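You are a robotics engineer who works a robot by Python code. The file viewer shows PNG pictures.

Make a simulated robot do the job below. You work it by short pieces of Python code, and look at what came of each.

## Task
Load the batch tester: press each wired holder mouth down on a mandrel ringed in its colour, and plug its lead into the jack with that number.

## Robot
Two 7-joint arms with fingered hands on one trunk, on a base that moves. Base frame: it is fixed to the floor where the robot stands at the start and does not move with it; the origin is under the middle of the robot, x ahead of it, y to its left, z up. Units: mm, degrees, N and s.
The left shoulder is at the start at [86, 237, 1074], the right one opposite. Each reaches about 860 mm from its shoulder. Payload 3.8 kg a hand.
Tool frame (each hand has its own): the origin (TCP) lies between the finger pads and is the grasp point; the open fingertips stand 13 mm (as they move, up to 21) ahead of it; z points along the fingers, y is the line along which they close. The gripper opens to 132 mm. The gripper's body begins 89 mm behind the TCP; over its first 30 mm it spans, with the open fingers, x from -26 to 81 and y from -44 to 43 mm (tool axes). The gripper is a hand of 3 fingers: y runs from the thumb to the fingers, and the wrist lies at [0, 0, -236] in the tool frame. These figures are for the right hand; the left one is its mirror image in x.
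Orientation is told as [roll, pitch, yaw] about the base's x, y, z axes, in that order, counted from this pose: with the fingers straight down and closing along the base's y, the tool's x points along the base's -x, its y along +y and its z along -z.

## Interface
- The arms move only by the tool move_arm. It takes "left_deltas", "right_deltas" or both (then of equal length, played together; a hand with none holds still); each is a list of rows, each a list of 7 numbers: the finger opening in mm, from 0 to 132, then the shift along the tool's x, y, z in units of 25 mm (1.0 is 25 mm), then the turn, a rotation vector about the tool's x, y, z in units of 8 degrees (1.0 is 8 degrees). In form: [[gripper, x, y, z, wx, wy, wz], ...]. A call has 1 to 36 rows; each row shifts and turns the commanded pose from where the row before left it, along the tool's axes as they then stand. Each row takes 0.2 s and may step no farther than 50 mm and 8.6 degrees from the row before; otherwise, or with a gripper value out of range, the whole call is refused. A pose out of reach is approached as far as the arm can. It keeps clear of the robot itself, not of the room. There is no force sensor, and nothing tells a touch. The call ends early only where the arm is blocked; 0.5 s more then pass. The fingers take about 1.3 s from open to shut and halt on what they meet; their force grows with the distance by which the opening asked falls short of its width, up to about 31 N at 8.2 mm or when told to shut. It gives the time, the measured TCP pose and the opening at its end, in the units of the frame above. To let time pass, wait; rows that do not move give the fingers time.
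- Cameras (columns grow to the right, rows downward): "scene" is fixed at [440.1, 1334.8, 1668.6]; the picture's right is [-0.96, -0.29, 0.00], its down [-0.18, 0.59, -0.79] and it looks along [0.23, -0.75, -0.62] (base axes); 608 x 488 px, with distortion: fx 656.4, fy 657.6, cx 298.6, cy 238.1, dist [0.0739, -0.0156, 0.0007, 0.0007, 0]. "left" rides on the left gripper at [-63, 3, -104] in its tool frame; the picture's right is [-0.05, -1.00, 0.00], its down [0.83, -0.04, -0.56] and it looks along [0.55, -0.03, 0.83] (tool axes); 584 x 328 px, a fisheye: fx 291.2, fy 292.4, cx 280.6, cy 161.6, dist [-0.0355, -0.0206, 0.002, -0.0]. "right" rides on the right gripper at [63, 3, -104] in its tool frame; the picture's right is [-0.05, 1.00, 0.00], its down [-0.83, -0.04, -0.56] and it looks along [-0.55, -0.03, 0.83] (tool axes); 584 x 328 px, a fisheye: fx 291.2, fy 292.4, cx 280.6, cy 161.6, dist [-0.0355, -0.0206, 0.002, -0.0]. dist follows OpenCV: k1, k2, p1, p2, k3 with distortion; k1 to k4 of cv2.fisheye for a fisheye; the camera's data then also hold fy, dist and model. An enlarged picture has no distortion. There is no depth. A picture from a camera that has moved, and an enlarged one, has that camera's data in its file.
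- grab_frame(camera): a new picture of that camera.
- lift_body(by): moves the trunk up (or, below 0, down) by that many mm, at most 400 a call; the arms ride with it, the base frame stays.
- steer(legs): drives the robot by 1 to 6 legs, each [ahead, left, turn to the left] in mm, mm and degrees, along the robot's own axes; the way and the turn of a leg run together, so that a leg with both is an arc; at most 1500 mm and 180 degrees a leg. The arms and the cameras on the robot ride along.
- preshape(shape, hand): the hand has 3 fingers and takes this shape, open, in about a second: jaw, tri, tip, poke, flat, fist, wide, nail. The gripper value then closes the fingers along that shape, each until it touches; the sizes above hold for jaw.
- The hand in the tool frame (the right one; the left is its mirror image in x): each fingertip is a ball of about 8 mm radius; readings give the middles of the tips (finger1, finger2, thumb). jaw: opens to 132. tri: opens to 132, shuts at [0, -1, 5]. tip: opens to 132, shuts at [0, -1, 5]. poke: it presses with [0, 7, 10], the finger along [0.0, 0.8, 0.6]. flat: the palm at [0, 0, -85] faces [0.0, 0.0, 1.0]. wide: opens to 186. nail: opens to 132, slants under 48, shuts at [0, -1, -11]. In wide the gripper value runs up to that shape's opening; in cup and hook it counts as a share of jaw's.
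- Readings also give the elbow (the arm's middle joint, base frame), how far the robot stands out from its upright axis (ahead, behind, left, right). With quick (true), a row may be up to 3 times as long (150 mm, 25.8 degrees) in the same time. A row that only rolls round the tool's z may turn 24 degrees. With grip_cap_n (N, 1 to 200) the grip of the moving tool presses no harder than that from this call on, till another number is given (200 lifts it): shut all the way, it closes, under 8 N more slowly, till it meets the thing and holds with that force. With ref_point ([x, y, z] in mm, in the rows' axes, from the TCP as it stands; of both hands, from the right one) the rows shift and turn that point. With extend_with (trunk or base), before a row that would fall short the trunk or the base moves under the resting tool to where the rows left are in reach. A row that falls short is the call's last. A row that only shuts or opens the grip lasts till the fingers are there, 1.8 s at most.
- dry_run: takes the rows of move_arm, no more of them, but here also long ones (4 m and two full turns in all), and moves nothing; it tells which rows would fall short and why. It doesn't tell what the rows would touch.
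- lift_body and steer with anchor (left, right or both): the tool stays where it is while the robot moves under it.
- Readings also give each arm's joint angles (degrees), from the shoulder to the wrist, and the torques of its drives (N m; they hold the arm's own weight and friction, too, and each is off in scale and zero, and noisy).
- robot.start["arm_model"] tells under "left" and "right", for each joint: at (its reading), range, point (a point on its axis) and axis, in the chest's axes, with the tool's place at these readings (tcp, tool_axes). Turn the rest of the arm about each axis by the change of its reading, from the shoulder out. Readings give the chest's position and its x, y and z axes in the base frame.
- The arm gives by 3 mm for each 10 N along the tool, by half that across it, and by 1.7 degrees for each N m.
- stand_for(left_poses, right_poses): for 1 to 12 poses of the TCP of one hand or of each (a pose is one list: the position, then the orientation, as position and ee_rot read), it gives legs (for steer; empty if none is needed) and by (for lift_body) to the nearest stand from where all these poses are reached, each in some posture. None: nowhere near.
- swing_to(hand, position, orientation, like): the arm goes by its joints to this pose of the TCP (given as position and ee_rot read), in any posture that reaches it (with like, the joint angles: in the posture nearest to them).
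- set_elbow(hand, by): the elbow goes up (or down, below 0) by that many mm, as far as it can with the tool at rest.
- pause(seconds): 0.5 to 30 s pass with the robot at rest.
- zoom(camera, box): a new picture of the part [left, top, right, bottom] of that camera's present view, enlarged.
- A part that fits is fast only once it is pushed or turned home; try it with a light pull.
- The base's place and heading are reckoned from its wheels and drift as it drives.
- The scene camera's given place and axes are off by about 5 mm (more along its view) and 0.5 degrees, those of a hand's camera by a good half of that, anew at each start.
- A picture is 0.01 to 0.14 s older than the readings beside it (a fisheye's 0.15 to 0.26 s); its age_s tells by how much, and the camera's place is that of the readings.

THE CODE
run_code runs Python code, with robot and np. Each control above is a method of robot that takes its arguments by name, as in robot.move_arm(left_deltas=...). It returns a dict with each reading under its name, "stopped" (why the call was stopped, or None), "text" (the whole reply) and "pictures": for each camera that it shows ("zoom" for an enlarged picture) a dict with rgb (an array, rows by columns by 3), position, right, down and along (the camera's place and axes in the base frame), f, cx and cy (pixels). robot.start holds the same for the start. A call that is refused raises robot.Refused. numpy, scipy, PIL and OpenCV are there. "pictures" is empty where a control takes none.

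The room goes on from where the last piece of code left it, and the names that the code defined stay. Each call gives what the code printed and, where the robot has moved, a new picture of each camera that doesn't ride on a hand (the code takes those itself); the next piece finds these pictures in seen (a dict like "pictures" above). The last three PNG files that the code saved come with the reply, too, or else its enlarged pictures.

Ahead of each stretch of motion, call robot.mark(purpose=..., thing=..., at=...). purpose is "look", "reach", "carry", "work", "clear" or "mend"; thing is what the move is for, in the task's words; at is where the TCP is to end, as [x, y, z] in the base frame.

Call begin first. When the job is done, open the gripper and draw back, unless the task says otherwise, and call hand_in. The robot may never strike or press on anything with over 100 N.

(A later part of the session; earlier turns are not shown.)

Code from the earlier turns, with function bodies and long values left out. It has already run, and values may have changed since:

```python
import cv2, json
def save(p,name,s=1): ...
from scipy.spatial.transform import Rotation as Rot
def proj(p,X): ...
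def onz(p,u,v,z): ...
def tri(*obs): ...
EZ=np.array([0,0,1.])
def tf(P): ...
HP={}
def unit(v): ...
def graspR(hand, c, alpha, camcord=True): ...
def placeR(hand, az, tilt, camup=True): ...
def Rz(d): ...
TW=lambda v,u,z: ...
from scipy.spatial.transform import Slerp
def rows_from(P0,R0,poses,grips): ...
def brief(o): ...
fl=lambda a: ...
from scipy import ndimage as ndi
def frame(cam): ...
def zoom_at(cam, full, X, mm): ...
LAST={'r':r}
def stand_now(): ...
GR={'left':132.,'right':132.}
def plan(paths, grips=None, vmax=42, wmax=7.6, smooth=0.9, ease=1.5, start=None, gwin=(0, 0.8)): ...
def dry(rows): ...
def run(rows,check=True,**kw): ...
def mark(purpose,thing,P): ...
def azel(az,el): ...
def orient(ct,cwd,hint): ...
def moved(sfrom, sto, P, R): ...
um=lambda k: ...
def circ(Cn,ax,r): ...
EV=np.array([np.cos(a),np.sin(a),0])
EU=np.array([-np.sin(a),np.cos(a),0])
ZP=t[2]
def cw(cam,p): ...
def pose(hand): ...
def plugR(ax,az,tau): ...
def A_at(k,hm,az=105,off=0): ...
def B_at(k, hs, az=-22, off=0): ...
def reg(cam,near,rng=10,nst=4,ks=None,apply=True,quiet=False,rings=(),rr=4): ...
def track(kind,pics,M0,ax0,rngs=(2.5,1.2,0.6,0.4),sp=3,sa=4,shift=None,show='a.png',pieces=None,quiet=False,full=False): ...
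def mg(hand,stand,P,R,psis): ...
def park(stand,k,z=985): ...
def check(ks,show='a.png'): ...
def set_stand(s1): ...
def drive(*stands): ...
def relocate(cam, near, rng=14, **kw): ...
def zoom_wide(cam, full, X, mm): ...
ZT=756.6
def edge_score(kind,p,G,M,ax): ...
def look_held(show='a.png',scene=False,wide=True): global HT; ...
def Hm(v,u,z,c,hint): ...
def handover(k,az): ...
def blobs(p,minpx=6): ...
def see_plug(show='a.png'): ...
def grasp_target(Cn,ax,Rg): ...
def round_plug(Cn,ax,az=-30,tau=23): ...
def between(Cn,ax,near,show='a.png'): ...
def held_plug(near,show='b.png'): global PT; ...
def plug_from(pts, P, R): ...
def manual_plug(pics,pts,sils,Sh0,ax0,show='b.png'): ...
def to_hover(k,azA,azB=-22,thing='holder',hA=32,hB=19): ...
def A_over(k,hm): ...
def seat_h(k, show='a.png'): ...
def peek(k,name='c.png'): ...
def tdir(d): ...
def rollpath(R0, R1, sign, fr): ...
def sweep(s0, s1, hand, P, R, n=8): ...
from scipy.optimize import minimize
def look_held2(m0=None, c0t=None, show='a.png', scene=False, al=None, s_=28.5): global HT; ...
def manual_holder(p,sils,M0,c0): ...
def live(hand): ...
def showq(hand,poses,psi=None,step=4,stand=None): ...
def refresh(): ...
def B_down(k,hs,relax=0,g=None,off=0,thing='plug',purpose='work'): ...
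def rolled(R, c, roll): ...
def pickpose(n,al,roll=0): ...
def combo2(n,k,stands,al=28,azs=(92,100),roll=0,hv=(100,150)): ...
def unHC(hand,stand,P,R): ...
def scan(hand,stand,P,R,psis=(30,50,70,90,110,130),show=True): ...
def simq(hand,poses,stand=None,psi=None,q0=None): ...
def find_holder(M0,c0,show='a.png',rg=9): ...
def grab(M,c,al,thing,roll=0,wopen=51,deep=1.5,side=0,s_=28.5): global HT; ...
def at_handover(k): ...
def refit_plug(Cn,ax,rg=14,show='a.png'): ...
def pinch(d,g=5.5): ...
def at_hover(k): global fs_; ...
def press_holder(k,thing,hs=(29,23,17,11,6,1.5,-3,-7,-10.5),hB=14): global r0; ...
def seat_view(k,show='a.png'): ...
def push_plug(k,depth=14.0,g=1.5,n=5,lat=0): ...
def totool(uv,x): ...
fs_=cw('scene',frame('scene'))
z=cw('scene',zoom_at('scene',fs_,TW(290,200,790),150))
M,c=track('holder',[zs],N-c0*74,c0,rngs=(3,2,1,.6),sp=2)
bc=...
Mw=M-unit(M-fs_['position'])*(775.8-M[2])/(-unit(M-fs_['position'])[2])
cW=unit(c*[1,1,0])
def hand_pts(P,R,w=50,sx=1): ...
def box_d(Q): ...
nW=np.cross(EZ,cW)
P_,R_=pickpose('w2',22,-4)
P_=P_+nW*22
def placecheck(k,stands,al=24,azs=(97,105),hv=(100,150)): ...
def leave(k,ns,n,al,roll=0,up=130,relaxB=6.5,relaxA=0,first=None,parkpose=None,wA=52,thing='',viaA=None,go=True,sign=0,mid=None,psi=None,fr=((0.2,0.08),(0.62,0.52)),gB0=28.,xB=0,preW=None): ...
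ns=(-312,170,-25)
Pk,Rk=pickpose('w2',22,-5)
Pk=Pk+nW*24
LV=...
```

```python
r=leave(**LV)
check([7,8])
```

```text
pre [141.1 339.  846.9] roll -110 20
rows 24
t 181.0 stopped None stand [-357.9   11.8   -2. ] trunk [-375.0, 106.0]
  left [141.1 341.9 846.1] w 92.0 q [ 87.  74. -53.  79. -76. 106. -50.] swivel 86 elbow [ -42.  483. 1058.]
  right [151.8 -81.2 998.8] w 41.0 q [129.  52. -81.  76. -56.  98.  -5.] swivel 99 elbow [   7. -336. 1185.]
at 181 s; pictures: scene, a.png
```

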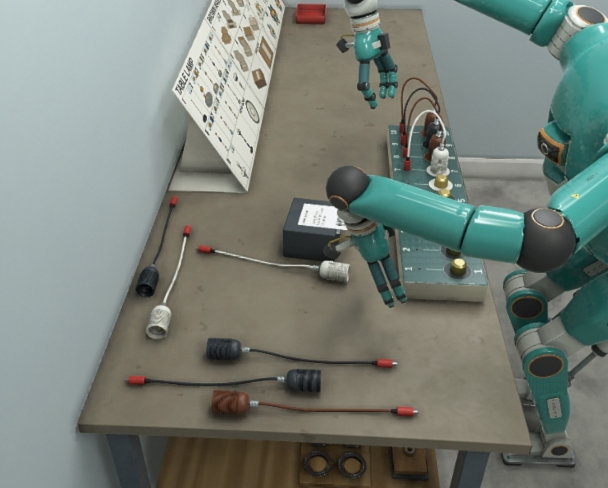

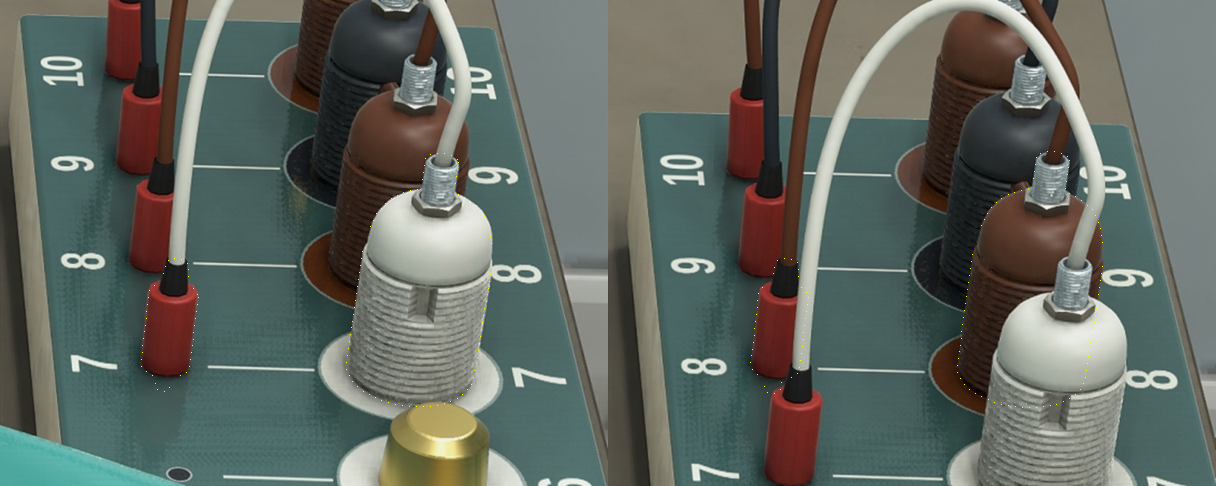

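```python
mark('reach','white holder for station 6',Pk-Rk[:,2]*72); r=drive(ns)
```

```text
legs [[  7.8 165.6 -23. ]]
by wheels [-310.4  172.   -25.8]
t 183.2 stopped None stand [-312.  170.  -25.] trunk [-375.0, 106.0]
  left [271.4 275.  846.9] w 92.0 q [ 87.  74. -53.  80. -76. 106. -50.] swivel 86 elbow [ 161.  475. 1057.]
  right [ 117.6 -119.1 1000.4] w 41.0 q [129.  52. -81.  76. -56.  98.  -5.] swivel 99 elbow [-112. -298. 1182.]
at 183 s; pictures: scene
```

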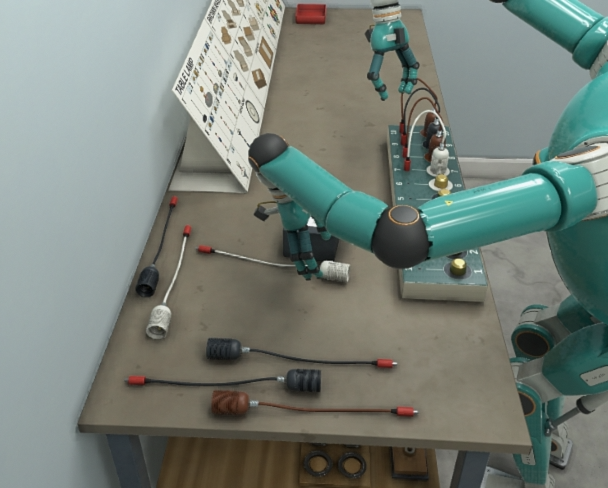

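```python
refresh(); relocate('right',um(6)); reg('left',um(1),rng=8,rings=())
B,N,Pp=HP['w2']; M,c=find_holder(N-cW*74,cW); save(np.vstack([frame('left')['rgb'],frame('right')['rgb']]),'b.png')
```

```text
settle left [2.7 0.1 0.3]
  settle right [ 0.2  2.  -1.4]
right marks J6 N6 F6 F7 J5 N5 F5 F4 rings [] shift(v,u,z) [3.5 3.5 0.7] total rot [-0.5, 0.17, 0.65] rms 0.09
  stand [-310.1  171.4  -24.7]
left marks J1 J2 N2 F2 F3 J5 N5 rings [] shift(v,u,z) [-1.7  3.6  2.1] total rot [0.08, 0.16, 0.75] rms 0.05
holder base [209.6 255.8 774.8] tilt v,u deg [ 56.1 -11.5] n [111] good 74 view shifts [0. 0.]
  axis az -11.6 el 0.9 grip point [237.6 250.1 775.2] table+19.2 = 775.8 vs guess [-2.5  2.  -1. ]
at 183 s; pictures: a.png, b.png
```

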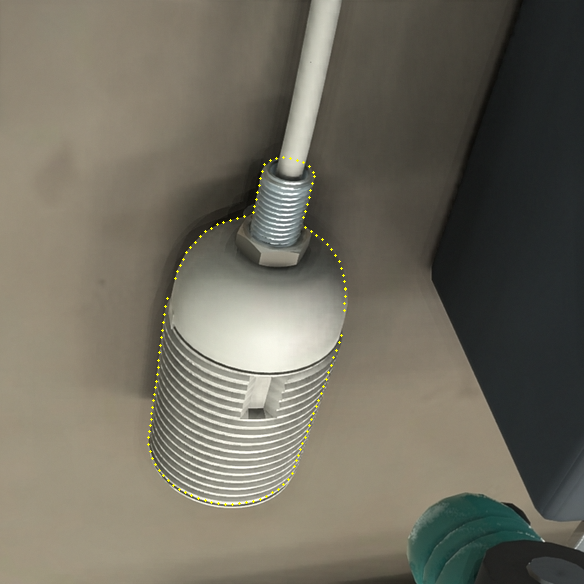

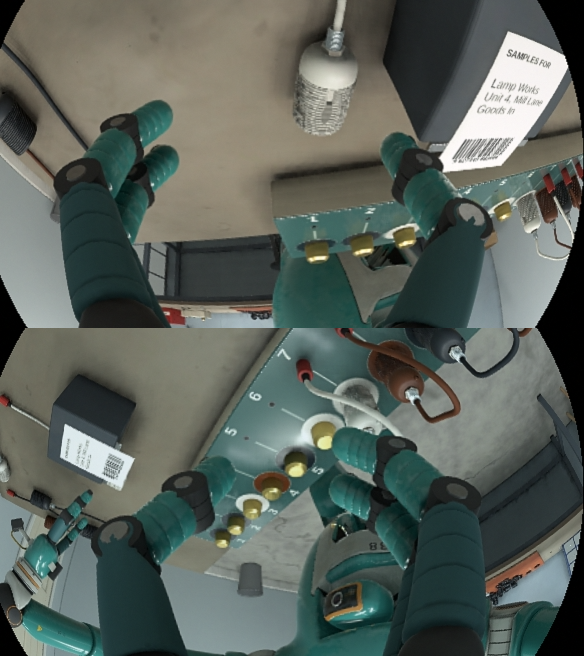

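```python
p=cw('left',frame('left')); P,R=pose('left'); z1=cw('left',zoom_at('left',p,N-cW*38,55))
b0=onz(z1,432,272,ZT); print('box bottom corner',tf(b0),[tf(onz(z1,548,520,z_)) for z_ in (822,826,830)])
for nm,uv,x in (('thumb k1',(424,160),-10),('thumb k2',(470,211),-11),('thumb tip',(397,148),0),('f1 k1',(114,121),-22),('f1 k2',(73,170),-23)): print(nm,totool(uv,x))
cc=unit(c*[1,1,0]); Rg=rolled(graspR('left',cc,22),cc,-5); G=M+c*28.5; G[2]=775.5; G=G-EZ*0.5+nW*24-Rg@np.array([0,-0.45,4.5]); Q=hand_pts(G,Rg,92)
print(tf(G),[round(box_d(hand_pts(G-Rg[:,2]*d_,Rg,92)),1) for d_ in (0,10,20,30,50)],(Q[:,2]-Q[:,3]).min()-ZT, tdir(G+Rg@np.array([0,-54,4.5])-(M+c*28.5)))
```

```text
box bottom corner [239.  202.4 756.6] [array([225.6, 194.9, 822. ]), array([231.5, 198. , 826. ]), array([237.5, 201.1, 830. ])]
thumb k1 [-10.  -58.3 -16.9]
thumb k2 [-11.  -63.2 -47.5]
thumb tip [ -0.  -58.3   8.4]
f1 k1 [-22.   58.6 -17.2]
f1 k2 [-23.   56.  -49.2]
[244.2 274.1 779.1] [np.float64(7.6), np.float64(8.4), np.float64(9.9), np.float64(10.2), np.float64(14.1)] 0.714368760578509 [ -5.8 -28.8   4.4]
at 183 s; pictures: 1075_zoom.png
```

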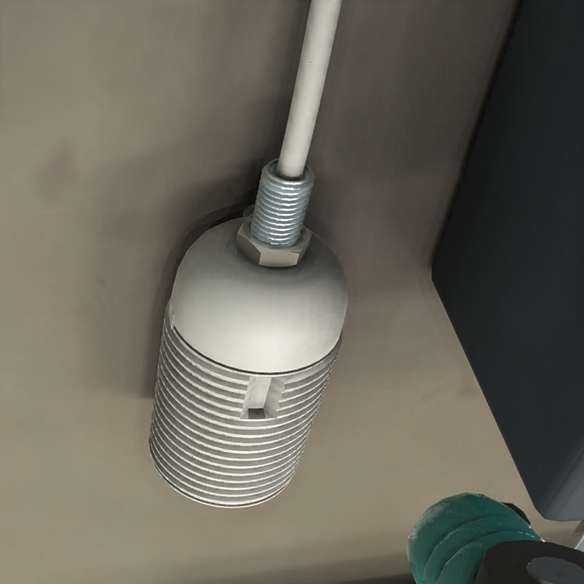

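```python
G=M+c*28.5; G[2]=775.5; G=G+nW*29.5-Rg@np.array([0,-0.45,4.5])
rows,poses=plan({'left':[(G-Rg[:,2]*35+nW*2,Rg),(G,Rg)]},{'left':98},vmax=22,gwin=(0,0.4),smooth=0.4,ease=1.5)
mark('reach','white holder for station 6',G); r=run(rows); print(tdir(pose('left')[0]-G))
```

```text
rows 5
t 184.4 stopped None stand [-309.9  171.8  -24.7] trunk [-375.0, 106.0]
  left [246.4 280.  784. ] w 95.8 q [ 79.  73. -54.  86. -78.  98. -48.] swivel 89 elbow [ 154.  491. 1032.]
  right [ 120.4 -115.3 1000.8] w 41.0 q [129.  52. -81.  76. -56.  98.  -5.] swivel 99 elbow [-107. -296. 1187.]
[1.1 0.5 4.4]
at 184 s; pictures: scene
```

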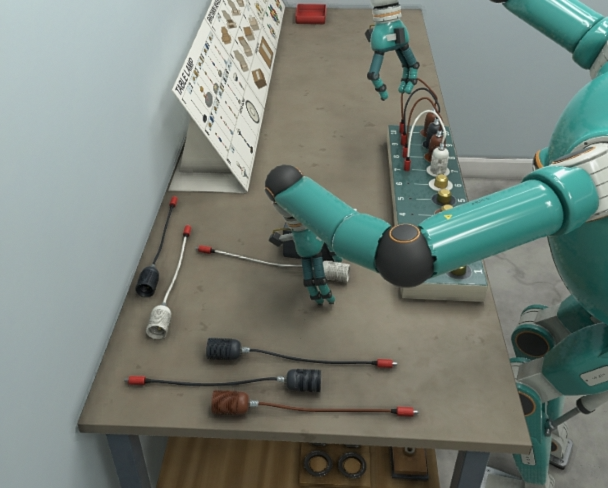

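```python
refresh(); save(frame('left'),'a.png',2); fs_=cw('scene',frame('scene')); save(zoom_at('scene',fs_,TW(245,250,800),90),'b.png',1.5); print(tdir(pose('left')[0]-G))
```

```text
settle left [ 1.5 -0.9  0.2]
  settle right [ 0.   0.9 -1.3]
[ 2.6 -0.4  4.5]
at 184 s; pictures: a.png, b.png
```

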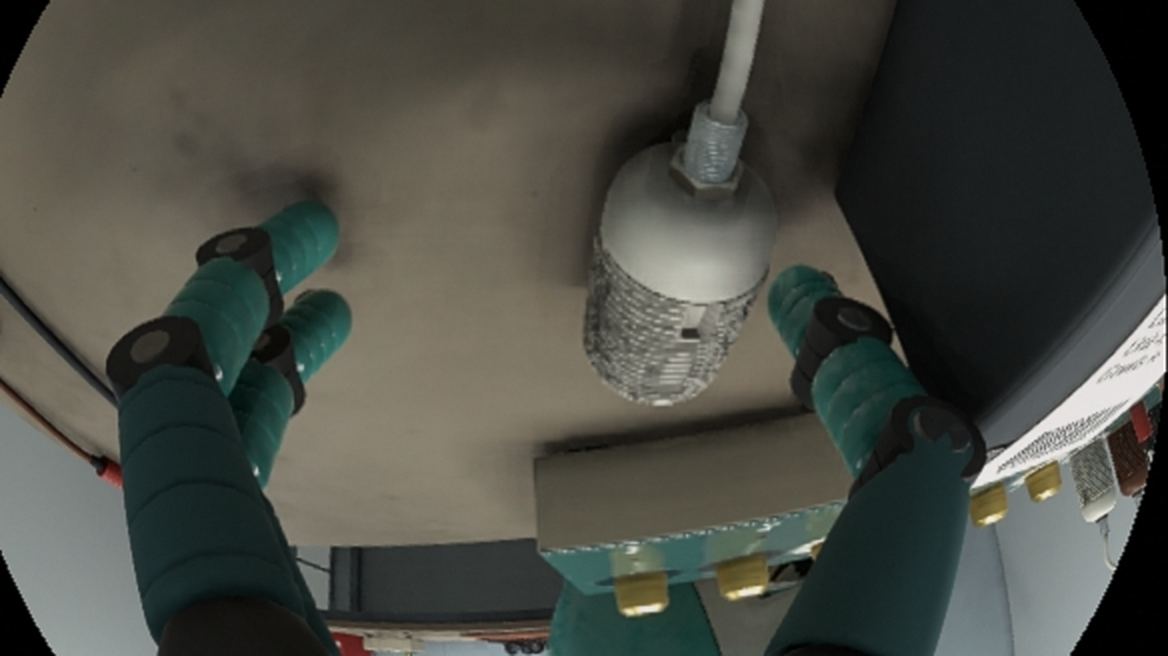

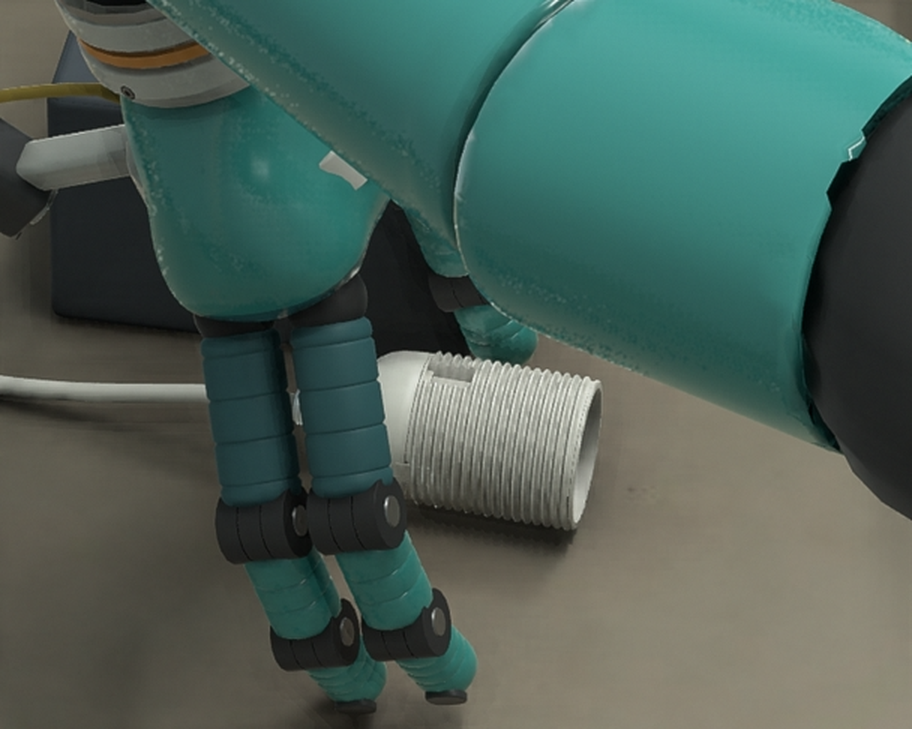

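```python
P,R=pose('left'); d=G-P-EZ*1.2; d=d-nW*(d@nW)
rows={'left':[[g_]+fl(R.T@d*f_/25)+[0,0,0] for g_,f_ in ((88.,.3),(76.,.25),(64.,.25),(52.,.2),(42.,0),(0.,0))]}
r=run(rows,check=False); print(r['left_fingertips'])
P,R=pose('left'); ct=R.T@cc; HT={'m':np.array([0,-0.5,5.5])-ct*28.5,'c':ct}
```

```text
rows 6
t 185.9 stopped None stand [-309.9  171.8  -24.7] trunk [-375.0, 106.0]
  left [241.8 281.6 779.2] w 38.8 q [ 79.  74. -54.  87. -78.  97. -48.] swivel 90 elbow [ 150.  490. 1032.]
  right [ 119.7 -114.5 1000.2] w 41.0 q [129.  52. -81.  76. -56.  98.  -5.] swivel 99 elbow [-107. -296. 1187.]
[[-12.3, 25.9, 3.1], [12.1, 29.4, 5.0], [0.6, -19.7, 0.7]]
at 186 s; pictures: scene
```

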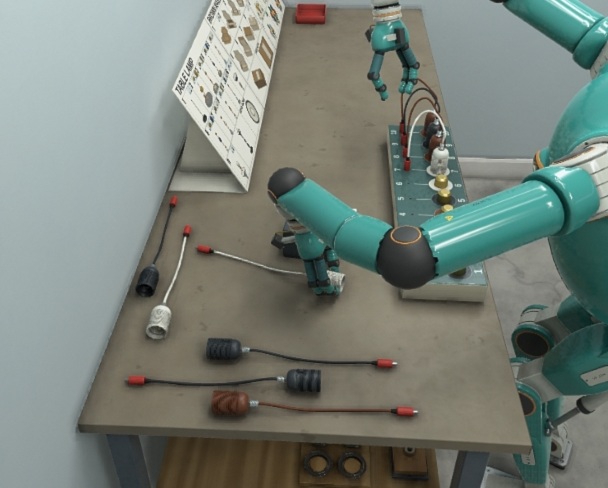

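```python
refresh(); M,c=look_held()
```

```text
settle left [2.2 0.9 0.8]
  settle right [ 0.4  0.5 -0.8]
holder base [215.7 292.3 772.2] tilt v,u deg [ 55.1 -15.8] n [94] good 62 view shifts [0. 0.]
  in tool [24.8  4.6 17.9] [-0.925, -0.079, -0.371] [0.86, 0.86, 0.89, 0.74, 0.9, 0.76, 0.83]
at 186 s; pictures: a.png
```

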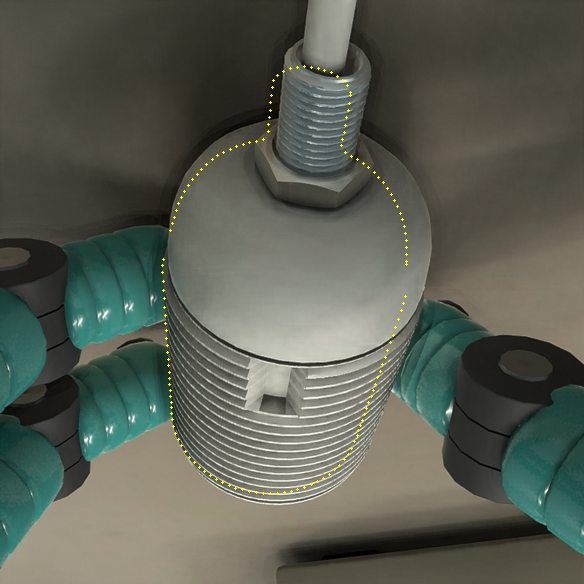

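```python
def look_held3(show='a.png',s_=28.5):
    global HT
    P,R=pose('left'); tp=np.array(LAST['r']['left_fingertips']); c0t=unit(HT['c']*[1,0,1]); c0t=unit(c0t+np.array([0,(tp[0,1]-tp[1,1])/24,0])); g0=np.array([0,(tp[:2,1].mean()+tp[2,1])/2-2,4.])
    pz=cw('left',zoom_at('left',cw('left',frame('left')),P+R@(g0+c0t*8),46)); G=ndi.gaussian_filter(np.sqrt(pz['rgb'].astype(float)+4),(2.5,2.5,0)); e1=np.cross([0,1,0],c0t); ey=np.array([0,1.,0])
    un=lambda x:(P+R@(g0+c0t*x[0]+e1*x[1]+ey*x[2]-unit(c0t+e1*x[3]/40+ey*x[4]/40)*s_),R@unit(c0t+e1*x[3]/40+ey*x[4]/40))
    sc=lambda x:-edge_score('holder',pz,G,*un(x))
    X=[np.array([a,b,y_,p_,0.]) for a in(-4.5,-3,-1.5,0,1.5,3,4.5) for b in(-4,-2,0,2,4) for y_ in(-1.5,0,1.5) for p_ in(-2.5,0,2.5)]; X.sort(key=sc)
    outs=[minimize(sc,x,method='Nelder-Mead',options=dict(maxfev=130,initial_simplex=np.vstack([x,x+np.eye(5)*1.2]))) for x in X[:5]]; b=min(outs,key=lambda o:o.fun)
    M,c=track('holder',[pz],*un(b.x),rngs=(1,.6,.4),show=show); HT={'m':R.T@(M-P),'c':R.T@c}; s0=-HT['m'][0]/HT['c'][0]
    print('  in tool',HT['m'],np.round(HT['c'],3).tolist(),'grip s',round(s0,1),'axis at pads',HT['m']+HT['c']*s0,[round(-o.fun,2) for o in outs]); return M,c
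M,c=look_held3()
```

```text
holder base [223.4 289.4 777.5] tilt v,u deg [ 55.1 -15.6] n [136] good 95 view shifts [ 0. -0.]
  in tool [19.2  2.8 10.1] [-0.917, -0.076, -0.391] grip s 20.9 axis at pads [0.  1.3 1.9] [np.float64(1.06), np.float64(1.47), np.float64(1.57), np.float64(1.38), np.float64(1.42)]
at 186 s; pictures: a.png
```

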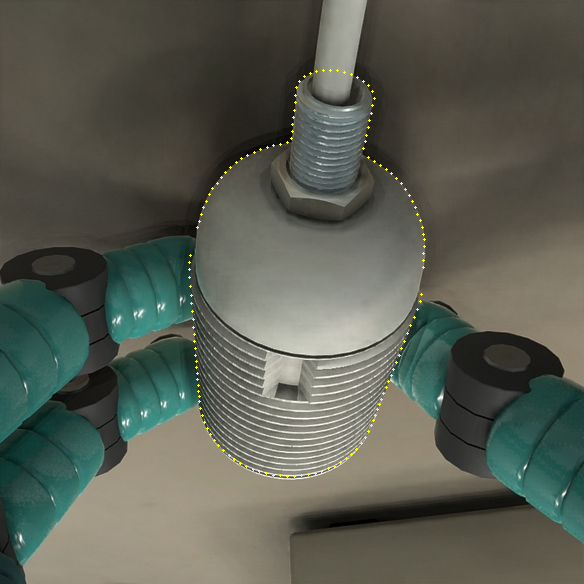

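```python
P,R=pose('left'); cc=unit(c*[1,1,0]); R2=Rz(-3)@R; Pn=P+cc*8.3+np.cross(EZ,cc)*1.5
sl=Slerp([0,1],Rot.from_matrix([R,R2])); ps_=[(P,R),(P+(Pn-P)*0.55,sl(0.55).as_matrix()),(Pn,R2),(Pn,R2)]
mark('mend','white holder for station 6',Pn); r=run({'left':rows_from(P,R,ps_,[48,48,48,0])},check=False); print(r['left_fingertips'])
```

```text
rows 4
t 187.8 stopped None stand [-309.9  171.9  -24.7] trunk [-375.0, 106.0]
  left [249.9 281.3 778.9] w 34.6 q [ 80.  72. -55.  84. -79.  99. -51.] swivel 89 elbow [ 156.  486. 1030.]
  right [ 119.5 -114.4 1000.4] w 41.0 q [129.  52. -81.  76. -56.  98.  -5.] swivel 99 elbow [-107. -296. 1187.]
[[-12.4, 24.6, 4.7], [11.7, 26.6, 6.4], [0.5, -24.2, 4.3]]
at 188 s; pictures: scene
```

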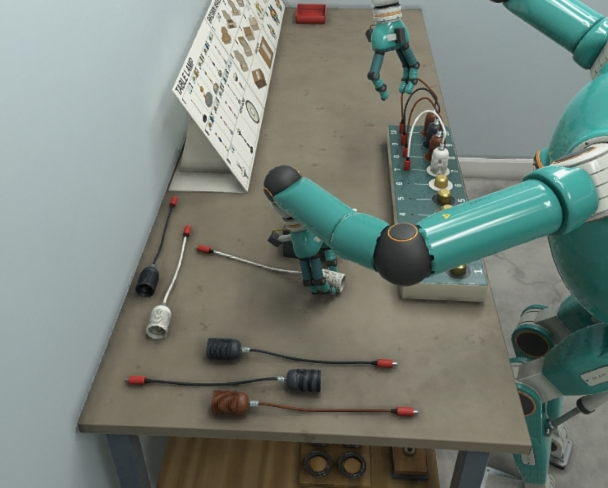

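```python
refresh(); M,c=look_held3()
```

```text
settle left [0.7 1.4 1.3]
  settle right [1.3 1.3 0.2]
holder base [223.  290.2 777.6] tilt v,u deg [ 54.5 -17.7] n [121] good 74 view shifts [ 0. -0.]
  in tool [25.6  0.7 13.1] [-0.922, -0.065, -0.381] grip s 27.8 axis at pads [ 0.  -1.1  2.5] [np.float64(1.48), np.float64(1.44), np.float64(1.49), np.float64(1.5), np.float64(1.5)]
at 188 s; pictures: a.png
```

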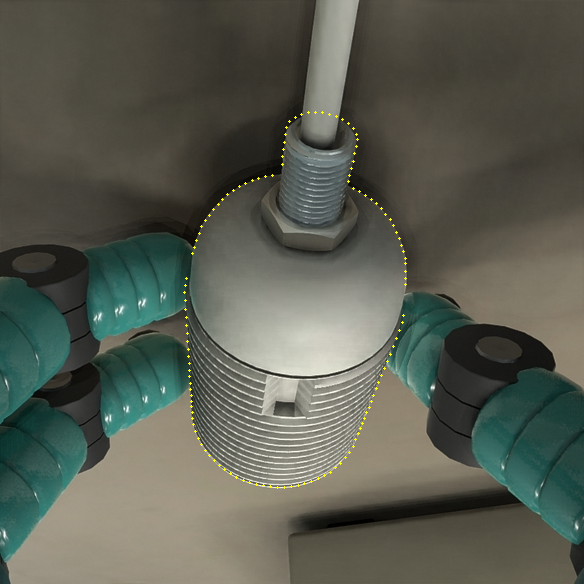

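```python
k=6; sn=stand_now(); ps=(-410,165,-4); P,R=pose('left'); Pr,Rr_=pose('right'); Rb=placeR('right',-32,18,False)
Hf=Hm(85,um(k)+145,985,EZ,azel(97,0)); fin=moved(ps,sn,*Hf); Bf=moved(ps,sn,TW(140,-95,1000),Rb); print(tf(fin[0]),tf(Bf[0]))
W=[(P+EZ*85+EU*6,R),Hm(205,260,975,azel(-12,22),unit(EZ+azel(78,0)*0.5)),Hm(170,120,1002,azel(-8,50),unit(EZ*0.5+azel(78,0))),Hm(135,0,992,azel(-5,72),azel(77,5)),fin]
sl=Slerp([0,1],Rot.from_matrix([Rr_,Bf[1]])); Wr=[(Pr+(Bf[0]-Pr)*f_,sl(f_).as_matrix()) for f_ in (0.05,0.35,0.75,1,1)]
rows,poses=plan({'left':W,'right':Wr},{'left':0,'right':42}); showq('left',poses['left']); showq('right',poses['right'],None,8); print(dry(rows))
print(sweep(sn,ps,'left',*fin,n=4)); print(sweep(sn,ps,'right',*Bf,n=4)[:,3:])
placecheck(6,[ps],al=20,hv=(85,145))
```

```text
[ 136.9  -48.3 1013.7] [ 112.3 -266.1 1000. ]
0 [81, 74, -55, 86, -78, 100, -50, 1, 157, 492, 1037] [251, 284, 794]
4 [89, 89, -50, 98, -63, 94, -49, 1, 126, 542, 1113] [240, 272, 930]
8 [74, 99, -31, 109, -52, 72, -61, 1, 86, 583, 1130] [219, 216, 998]
12 [67, 95, -28, 115, -41, 51, -86, 1, 94, 580, 1105] [194, 137, 1018]
16 [88, 82, -52, 116, -40, 35, -112, 1, 147, 515, 1087] [155, 27, 1020]
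20 [99, 71, -62, 115, -61, 28, -114, 1, 176, 450, 1088] [137, -48, 1014]
20 [99, 71, -62, 115, -61, 28, -114, 1, 176, 450, 1088] [137, -48, 1014]
0 [129, 53, -81, 77, -55, 98, -5, 1, -109, -294, 1186] [121, -114, 1001]
8 [128, 58, -83, 71, -56, 102, -16, 1, -128, -313, 1183] [117, -185, 1000]
16 [127, 60, -85, 62, -59, 106, -29, 1, -137, -322, 1179] [113, -257, 1000]
20 [127, 60, -85, 60, -59, 107, -30, 1, -137, -322, 1178] [112, -266, 1000]
True
[[-310.  172.  -25.  137.  -48. 1014.]
 [-335.  174.  -20.  130.   -5. 1014.]
 [-360.  173.  -14.  119.   37. 1014.]
 [-385.  170.   -9.  104.   78. 1014.]
 [-410.  165.   -4.   86.  117. 1014.]]
[[ 112. -266. 1000.]
 [ 125. -224. 1000.]
 [ 134. -182. 1000.]
 [ 139. -139. 1000.]
 [ 140.  -95. 1000.]]
(-410, 165, -4) | az97 place [30, 23] elbow [-58, 471, 880] hand [30, 29] | az105 place [15, 1] elbow [-59, 467, 877] hand [23, 22] | B [25, 37] [15, 21]
at 188 s; pictures: scene
```

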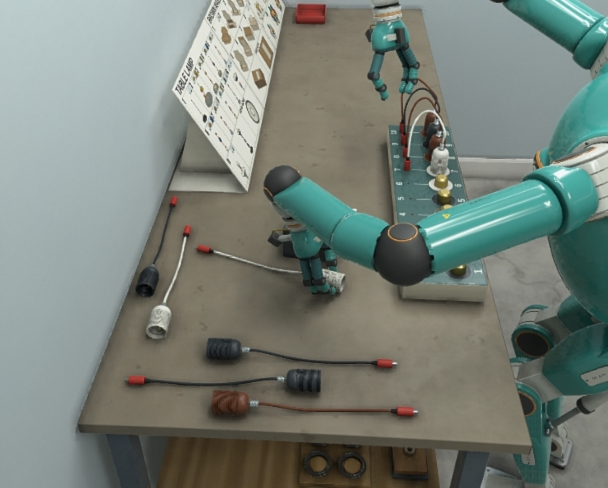

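```python
W=[(P+EZ*85+EU*6,R),Hm(200,292,1000,azel(-10,38),unit(EZ*0.8+azel(78,0)*0.7)),Hm(168,170,1012,azel(-6,58),unit(EZ*0.3+azel(78,0))),Hm(140,30,995,azel(-3,74),azel(77,3)),fin]
rows,poses=plan({'left':W,'right':Wr},{'left':0,'right':42},vmax=38); showq('left',poses['left'])
mark('carry','white holder for station 6',fin[0]); r=run(rows)
```

```text
0 [81, 74, -55, 86, -78, 100, -50, 1, 157, 491, 1036] [251, 284, 792]
4 [84, 88, -48, 97, -66, 96, -53, 1, 127, 543, 1099] [243, 289, 904]
8 [30, 101, 11, 104, -50, 78, -70, 1, 51, 613, 1123] [228, 290, 985]
12 [9, 99, 30, 109, -35, 62, -95, 1, 33, 628, 1113] [205, 238, 1026]
16 [56, 94, -20, 114, -27, 49, -120, 1, 86, 590, 1089] [176, 136, 1032]
20 [93, 78, -57, 116, -46, 31, -121, 1, 160, 491, 1086] [144, -4, 1018]
22 [99, 71, -62, 115, -61, 28, -114, 1, 176, 450, 1088] [137, -48, 1014]
rows 23
t 192.9 stopped None stand [-309.9  171.8  -24.7] trunk [-375.0, 106.0]
  left [ 135.4  -47.7 1010.9] w 31.1 q [ 100.   72.  -65.  115.  -55.   26. -121.] swivel 91 elbow [ 171.  454. 1097.]
  right [ 113.2 -267.8 1001.1] w 41.0 q [124.  59. -82.  60. -61. 108. -29.] swivel 97 elbow [-137. -326. 1174.]
at 193 s; pictures: scene
```

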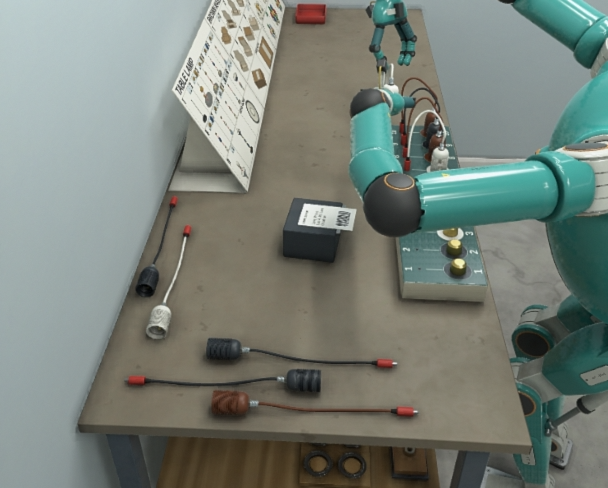

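```python
save(np.vstack([frame('left')['rgb'],frame('right')['rgb']]),'b.png',1.5)
```

```text
at 195 s; pictures: b.png
```

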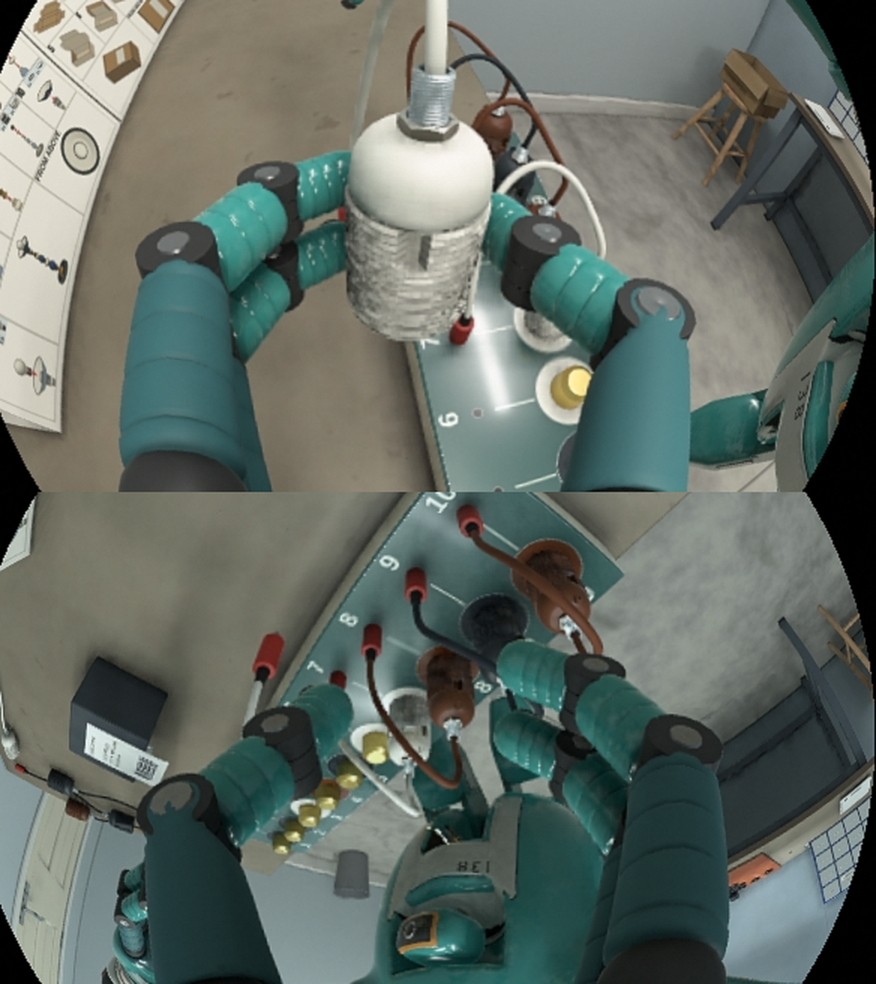

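```python
refresh(); print(LAST['r']['left_fingertips']); HT0=dict(HT); HT['c']=unit([-1,0,0.0]); M,c=look_held3()
```

```text
settle left [ 1.7  0.9 -0.2]
  settle right [-1.1  0.4 -1.1]
[[-12.5, 22.1, 5.3], [11.2, 25.6, 5.4], [0.0, -21.9, 3.3]]
holder base [136.5 -41.3 983.1] tilt v,u deg [ -2.3 -11.8] n [143] good 85 view shifts [ 0. -0.]
  in tool [27.6 -0.1  5.3] [-0.985, -0.055, -0.166] grip s 28.0 axis at pads [ 0.  -1.6  0.7] [np.float64(1.69), np.float64(1.66), np.float64(1.56), np.float64(1.69), np.float64(1.68)]
at 195 s; pictures: a.png
```

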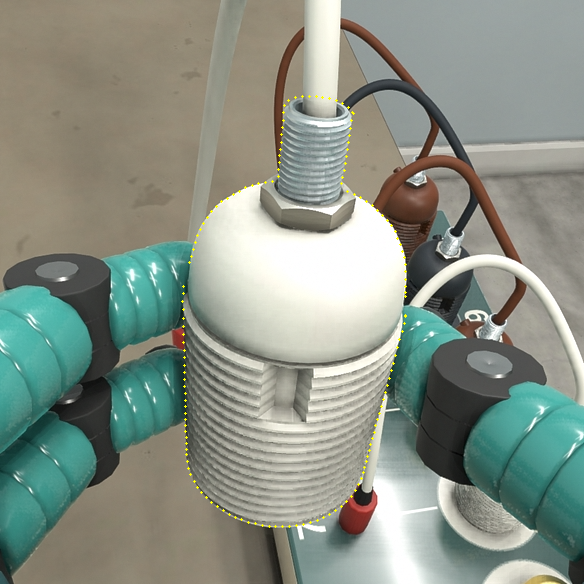

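```python
fr=cw('right',frame('right')); fl_=cw('left',frame('left'))
X,e=tri((fr,268/1.5,655/1.5-328),(fl_,340/1.5,216/1.5)); print(tf(X),e,tf(X)-tf(M))
print(sweep(stand_now(),ps,'left',X,np.eye(3),n=4)[:,3:])
for az in (92,97,103):
    print(az,brief(scan('left',ps,*A_at(6,30,az),psis=(50,60,70,80,90))))
# mandrel height
z=cw('scene',zoom_at('scene',cw('scene',frame('scene')),TW(0,um(1),ZP+12),30)); im=z['rgb'].copy()
for h_,r_ in ((0,13.5),(20,13.5),(25,9.5)):
    for q in proj(z,circ(TW(0,um(1),ZP+h_),EZ,r_))[::3]: cv2.circle(im,(int(q[0]),int(q[1])),1,(255,0,255),-1)
save(im,'a.png')
```

```text
[ 148.4 -152.   884.1] [2.7, 2.7] [  11.9 -110.7  -99. ]
[[ 148. -152.  884.]
 [ 151. -108.  884.]
 [ 149.  -63.  884.]
 [ 143.  -19.  884.]
 [ 133.   25.  884.]]
92 50:34[109,-104,29,-114] 60:34[109,-103,21,-109] 70:34[109,-105,12,-102] 80:34[109,-123,4,-79] 90:34[109,121,5,41]
97 50:31[112,-120,27,-98] 60:31[112,-127,20,-86] 70:21[113,-142,13,-64] 80:-13[113,-177,10,-24] 90:17[113,146,13,17]
103 50:21[116,-142,27,-77] 60:9[116,-154,23,-59] 70:-7[116,-171,20,-36] 80:-4[117,168,20,-10] 90:11[117,152,23,11]
at 195 s; pictures: a.png
```

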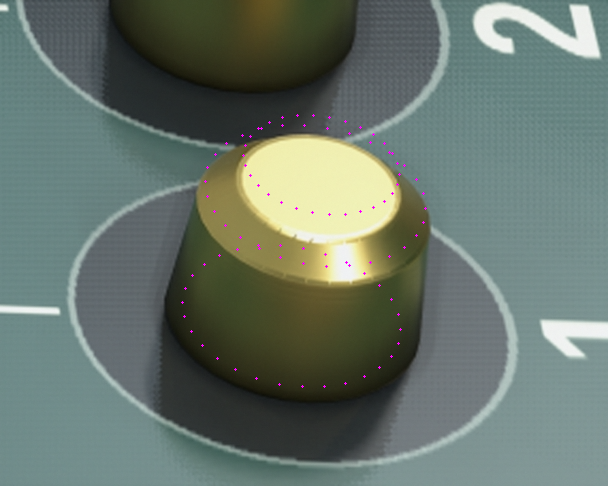

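```python
mark('carry','white holder for station 6',Hf[0]); r=drive(ps)
```

```text
legs [[-95.8 -31.6  20.7]]
by wheels [-411.2  160.3   -2.5]
t 196.9 stopped None stand [-410.  165.   -4.] trunk [-378.0, 103.0]
  left [  85.   120.8 1010.9] w 31.1 q [ 100.   72.  -65.  115.  -56.   26. -120.] swivel 91 elbow [ -59.  603. 1095.]
  right [ 140.9  -92.6 1000. ] w 41.0 q [124.  59. -82.  60. -61. 108. -29.] swivel 97 elbow [ -71. -234. 1175.]
at 197 s; pictures: scene
```

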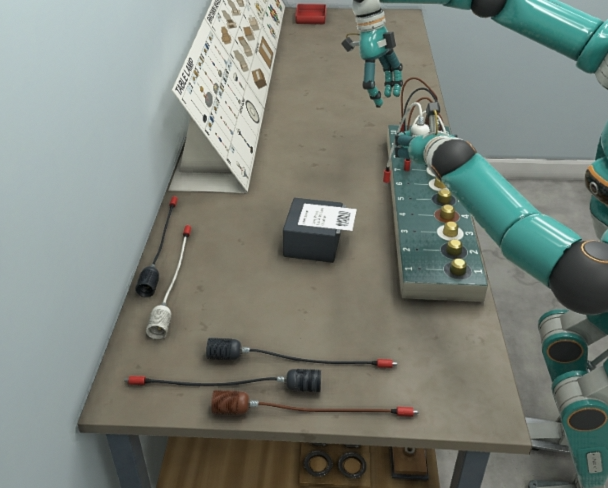

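```python
def at_handover(k):
    refresh(); relocate('right',um(k)); reg('right',um(k),rng=5); look_held3(show='c.png')
    Cn,ax=see_plug(); return Cn,ax
Cn,ax=at_handover(6)
```

```text
settle left [2.1 1.6 0.2]
  settle right [0.2 1.2 1.3]
right marks J6 N6 F6 J5 F5 F8 F9 rings [] shift(v,u,z) [ 0.7  1.6 -2.8] total rot [-0.32, 0.03, 1.04] rms 0.05
  stand [-412.7  159.5   -3.4]
right marks J6 N6 F6 J5 F5 F8 F9 rings [] shift(v,u,z) [-0.   0.2 -2.7] total rot [-0.35, 0.0, 0.39] rms 0.05
holder base [ 82.4 126.2 983.3] tilt v,u deg [  1.8 -10.2] n [143] good 103 view shifts [ 0. -0.]
  in tool [27.3 -0.1  6.5] [-0.979, -0.056, -0.195] grip s 27.9 axis at pads [ 0.  -1.7  1. ] [np.float64(1.66), np.float64(1.66), np.float64(1.65), np.float64(1.65), np.float64(1.65)]
plug base [131.6  41.  866.2] tilt v,u deg [-0.3 -1.6] n [87, 75] good 136 view shifts [-0.   0.   0.4  0. ]
  cost 2.0 plug centre [131.5  40.6 879.3] from mouth [  49.1  -85.6 -103.9] az -60
at 198 s; pictures: c.png, a.png
```

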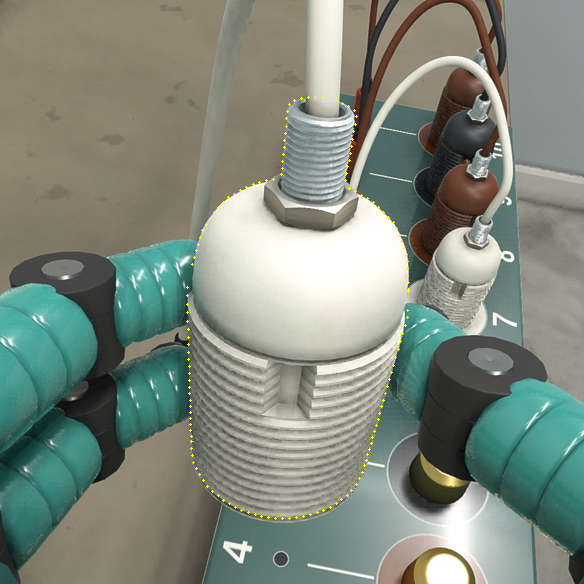

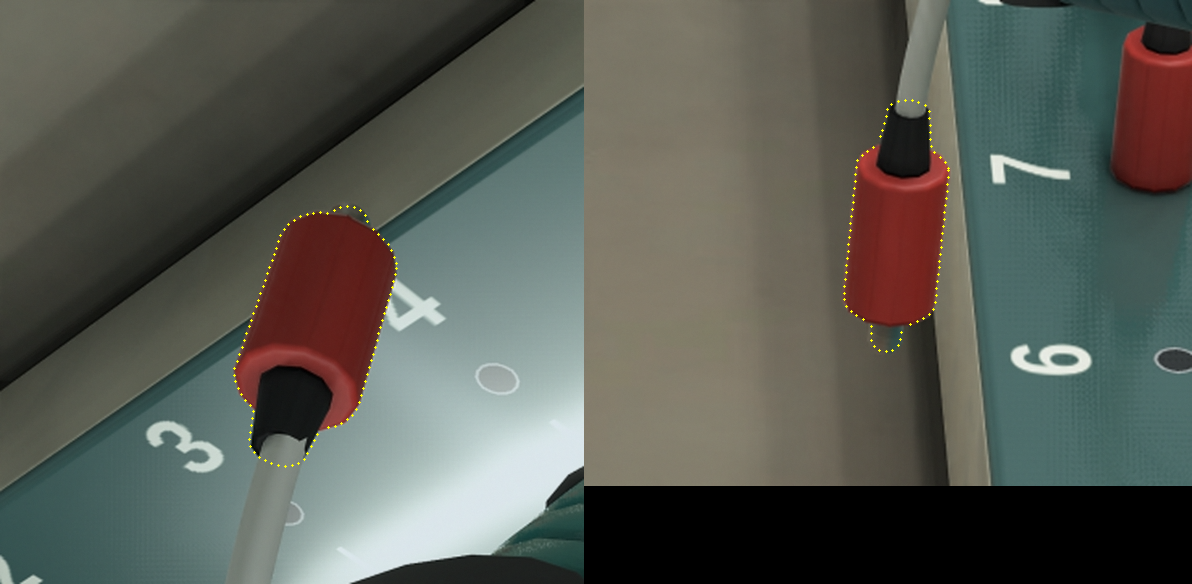

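```python
ax=unit(ax+EZ*1.0+EU*0.07); Rg=plugR(ax,-48,21); print(simq('right',[(grasp_target(Cn,ax,Rg),Rg)]))
r=round_plug(Cn,ax,az=-48,tau=21)
```

```text
[[ 115.   51.  -79.   72.  -63.   89.    1.    1.  -42. -206. 1116.]]
rows 8
t 200.2 stopped None stand [-413.   159.5   -3.3] trunk [-378.0, 103.0]
  left [  83.   120.9 1010.6] w 31.1 q [ 100.   72.  -65.  115.  -56.   26. -120.] swivel 91 elbow [ -66.  601. 1095.]
  right [133.2  40.4 885.5] w 39.9 q [116.  51. -82.  72. -61.  87.  -0.] swivel 99 elbow [ -45. -206. 1123.]
at 200 s; pictures: scene
```

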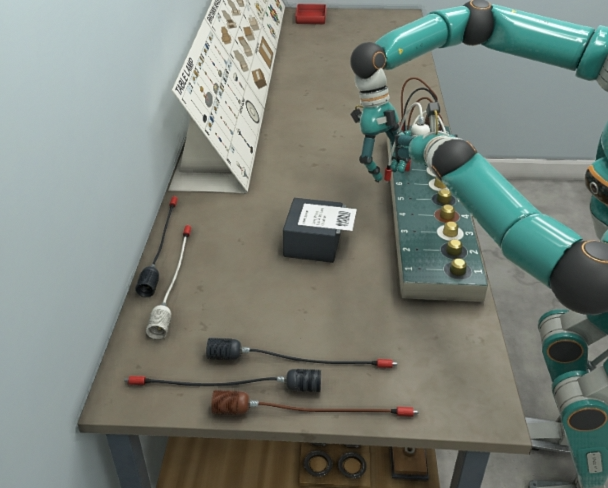

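```python
refresh(); Cn,ax,d=between(Cn,ax,um(k)+60)
```

```text
settle left [1.8 1.6 0.6]
  settle right [ 0.6 -0.1  0.3]
right marks J5 N5 J6 N6 F6 F7 rings [] shift(v,u,z) [-0.4 -0.   1.8] total rot [-0.4, 0.24, 0.22] rms 0.06
plug base [130.7  39.5 865.2] tilt v,u deg [-0.9 -0. ] n [108, 76] good 159 view shifts [-0.  -0.  -0.  -0.8]
  centre [130.5  39.5 878.3] tool axis [-0.35, 0.02, -0.93] shift needed [0.7 0.7 1.7]
at 200 s; pictures: a.png
```

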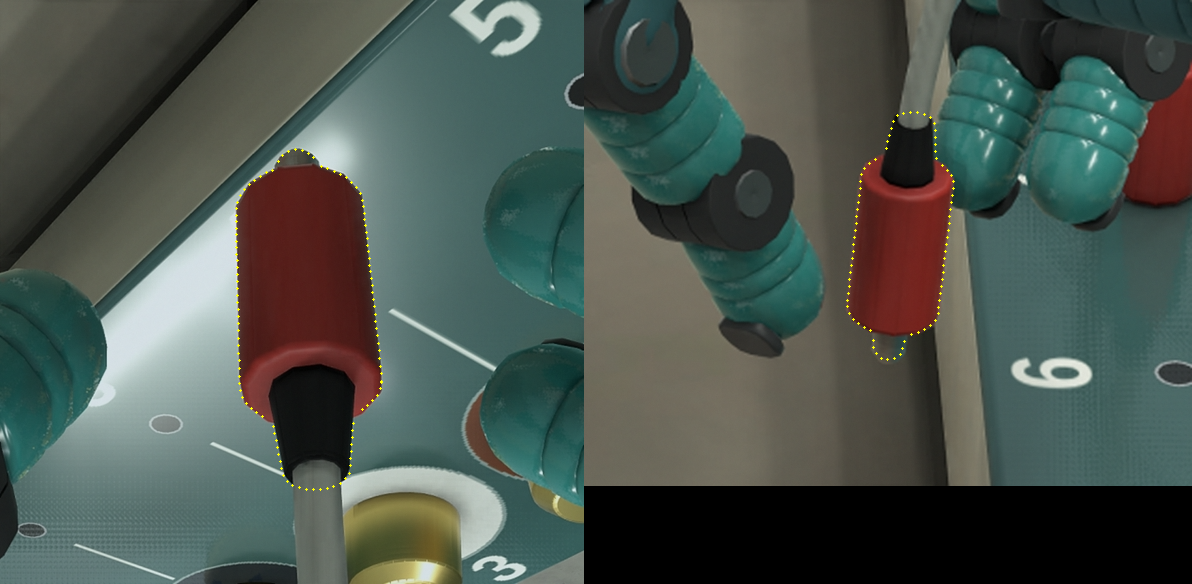

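```python
r=pinch(d)
```

```text
rows 4
t 202.4 stopped None stand [-413.   159.5   -3.3] trunk [-378.0, 103.0]
  left [  83.   120.9 1010.5] w 31.1 q [ 100.   72.  -65.  115.  -56.   26. -120.] swivel 91 elbow [ -66.  601. 1095.]
  right [131.9  39.5 885.8] w 11.8 q [116.  51. -82.  72. -61.  87.  -0.] swivel 99 elbow [ -43. -207. 1122.]
[[12.3, 10.0, 4.3], [-12.1, 11.6, 3.6], [-0.2, -8.5, 0.9]]
at 202 s; pictures: scene
```

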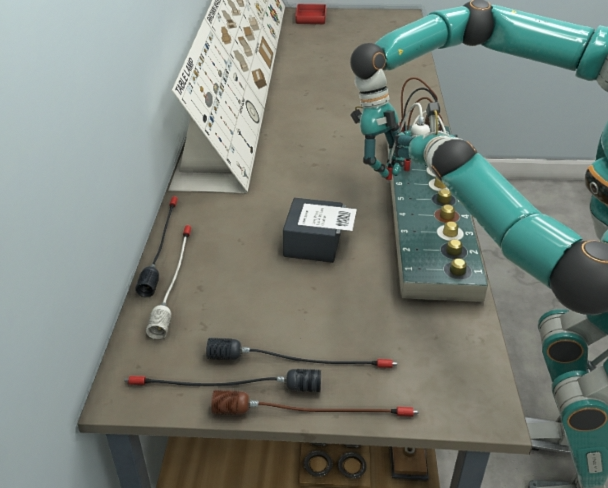

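```python
refresh(); held_plug(um(k)+60)
def virt(al):
    s0=-HT['m'][0]/HT['c'][0]; g=HT['m']+HT['c']*s0; c=unit([-np.cos(np.radians(al)),HT['c'][1],-np.sin(np.radians(al))]); return {'m':g-c*s0,'c':c}
def A_v(k,hm,az,al,mix=0,off=0):
    # hand tilted as for pitch al; mix 0: real mouth on the mandrel's axis, 1: pads on the axis
    V=virt(al); R=orient(V['c'],EZ,azel(az,0)); return TW(0,um(k),ZP+hm)+off-R@(HT['m']*(1-mix)+V['m']*mix),R
for az in (93,97): print(az,brief(scan('left',stand_now(),*A_v(6,30,az,21),psis=(60,70,80,90))),brief(scan('left',stand_now(),*A_v(6,-5,az,25),psis=(60,70,80,90))))
W={'left':[A_v(k,82,94,21,off=EU*18),A_v(k,33,94,21)],'right':[B_at(k,42,-24,off=EU*12+EV*6),B_at(k,20,-24)]}
rows,poses=plan(W,vmax=28); showq('left',poses['left'],step=3); showq('right',poses['right'],step=5); print(dry(rows))
```

```text
settle left [1.8 1.6 0.5]
  settle right [0.6 1.3 0.3]
plug base [127.4  40.3 866.5] tilt v,u deg [-0.1 -9.3] n [70, 48] good 93 view shifts [ 0.   0.  -0.6 -0.3]
  in tool [ 3.3  4.  18.9] [-0.229, 0.12, -0.966] [71, 58, 85] tips above shoulder [12.8 19.2 16.7]
93 60:32[111,-114,35,-93] 70:32[111,-116,28,-85] 80:32[111,-120,20,-75] 90:30[111,-133,13,-57] 60:35[108,-116,37,-93] 70:35[108,-117,29,-87] 80:34[109,-120,22,-77] 90:33[109,-130,15,-61]
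97 60:29[114,-125,36,-82] 70:29[114,-129,29,-72] 80:26[114,-137,22,-58] 90:11[114,-152,17,-36] 60:32[111,-126,37,-83] 70:32[111,-129,30,-74] 80:28[111,-135,24,-61] 90:15[111,-148,18,-42]
0 [100, 71, -66, 115, -57, 25, -119, 1, -63, 596, 1092] [81, 115, 1006]
3 [100, 62, -71, 119, -86, 18, -94, 1, -35, 557, 1069] [44, 55, 966]
6 [101, 51, -78, 118, -122, 16, -62, 1, -10, 504, 1044] [9, -5, 922]
9 [98, 44, -83, 113, -141, 14, -48, 1, -5, 473, 1015] [2, -34, 871]
9 [98, 44, -83, 113, -141, 14, -48, 1, -5, 473, 1015] [2, -34, 871]
0 [116, 51, -82, 73, -61, 87, -1, 1, -43, -209, 1121] [130, 38, 885]
5 [115, 55, -82, 83, -69, 93, -12, 1, -52, -226, 1121] [94, -2, 873]
9 [112, 58, -82, 89, -73, 93, -14, 1, -60, -244, 1110] [77, -25, 848]
True
at 202 s; pictures: scene, b.png
```

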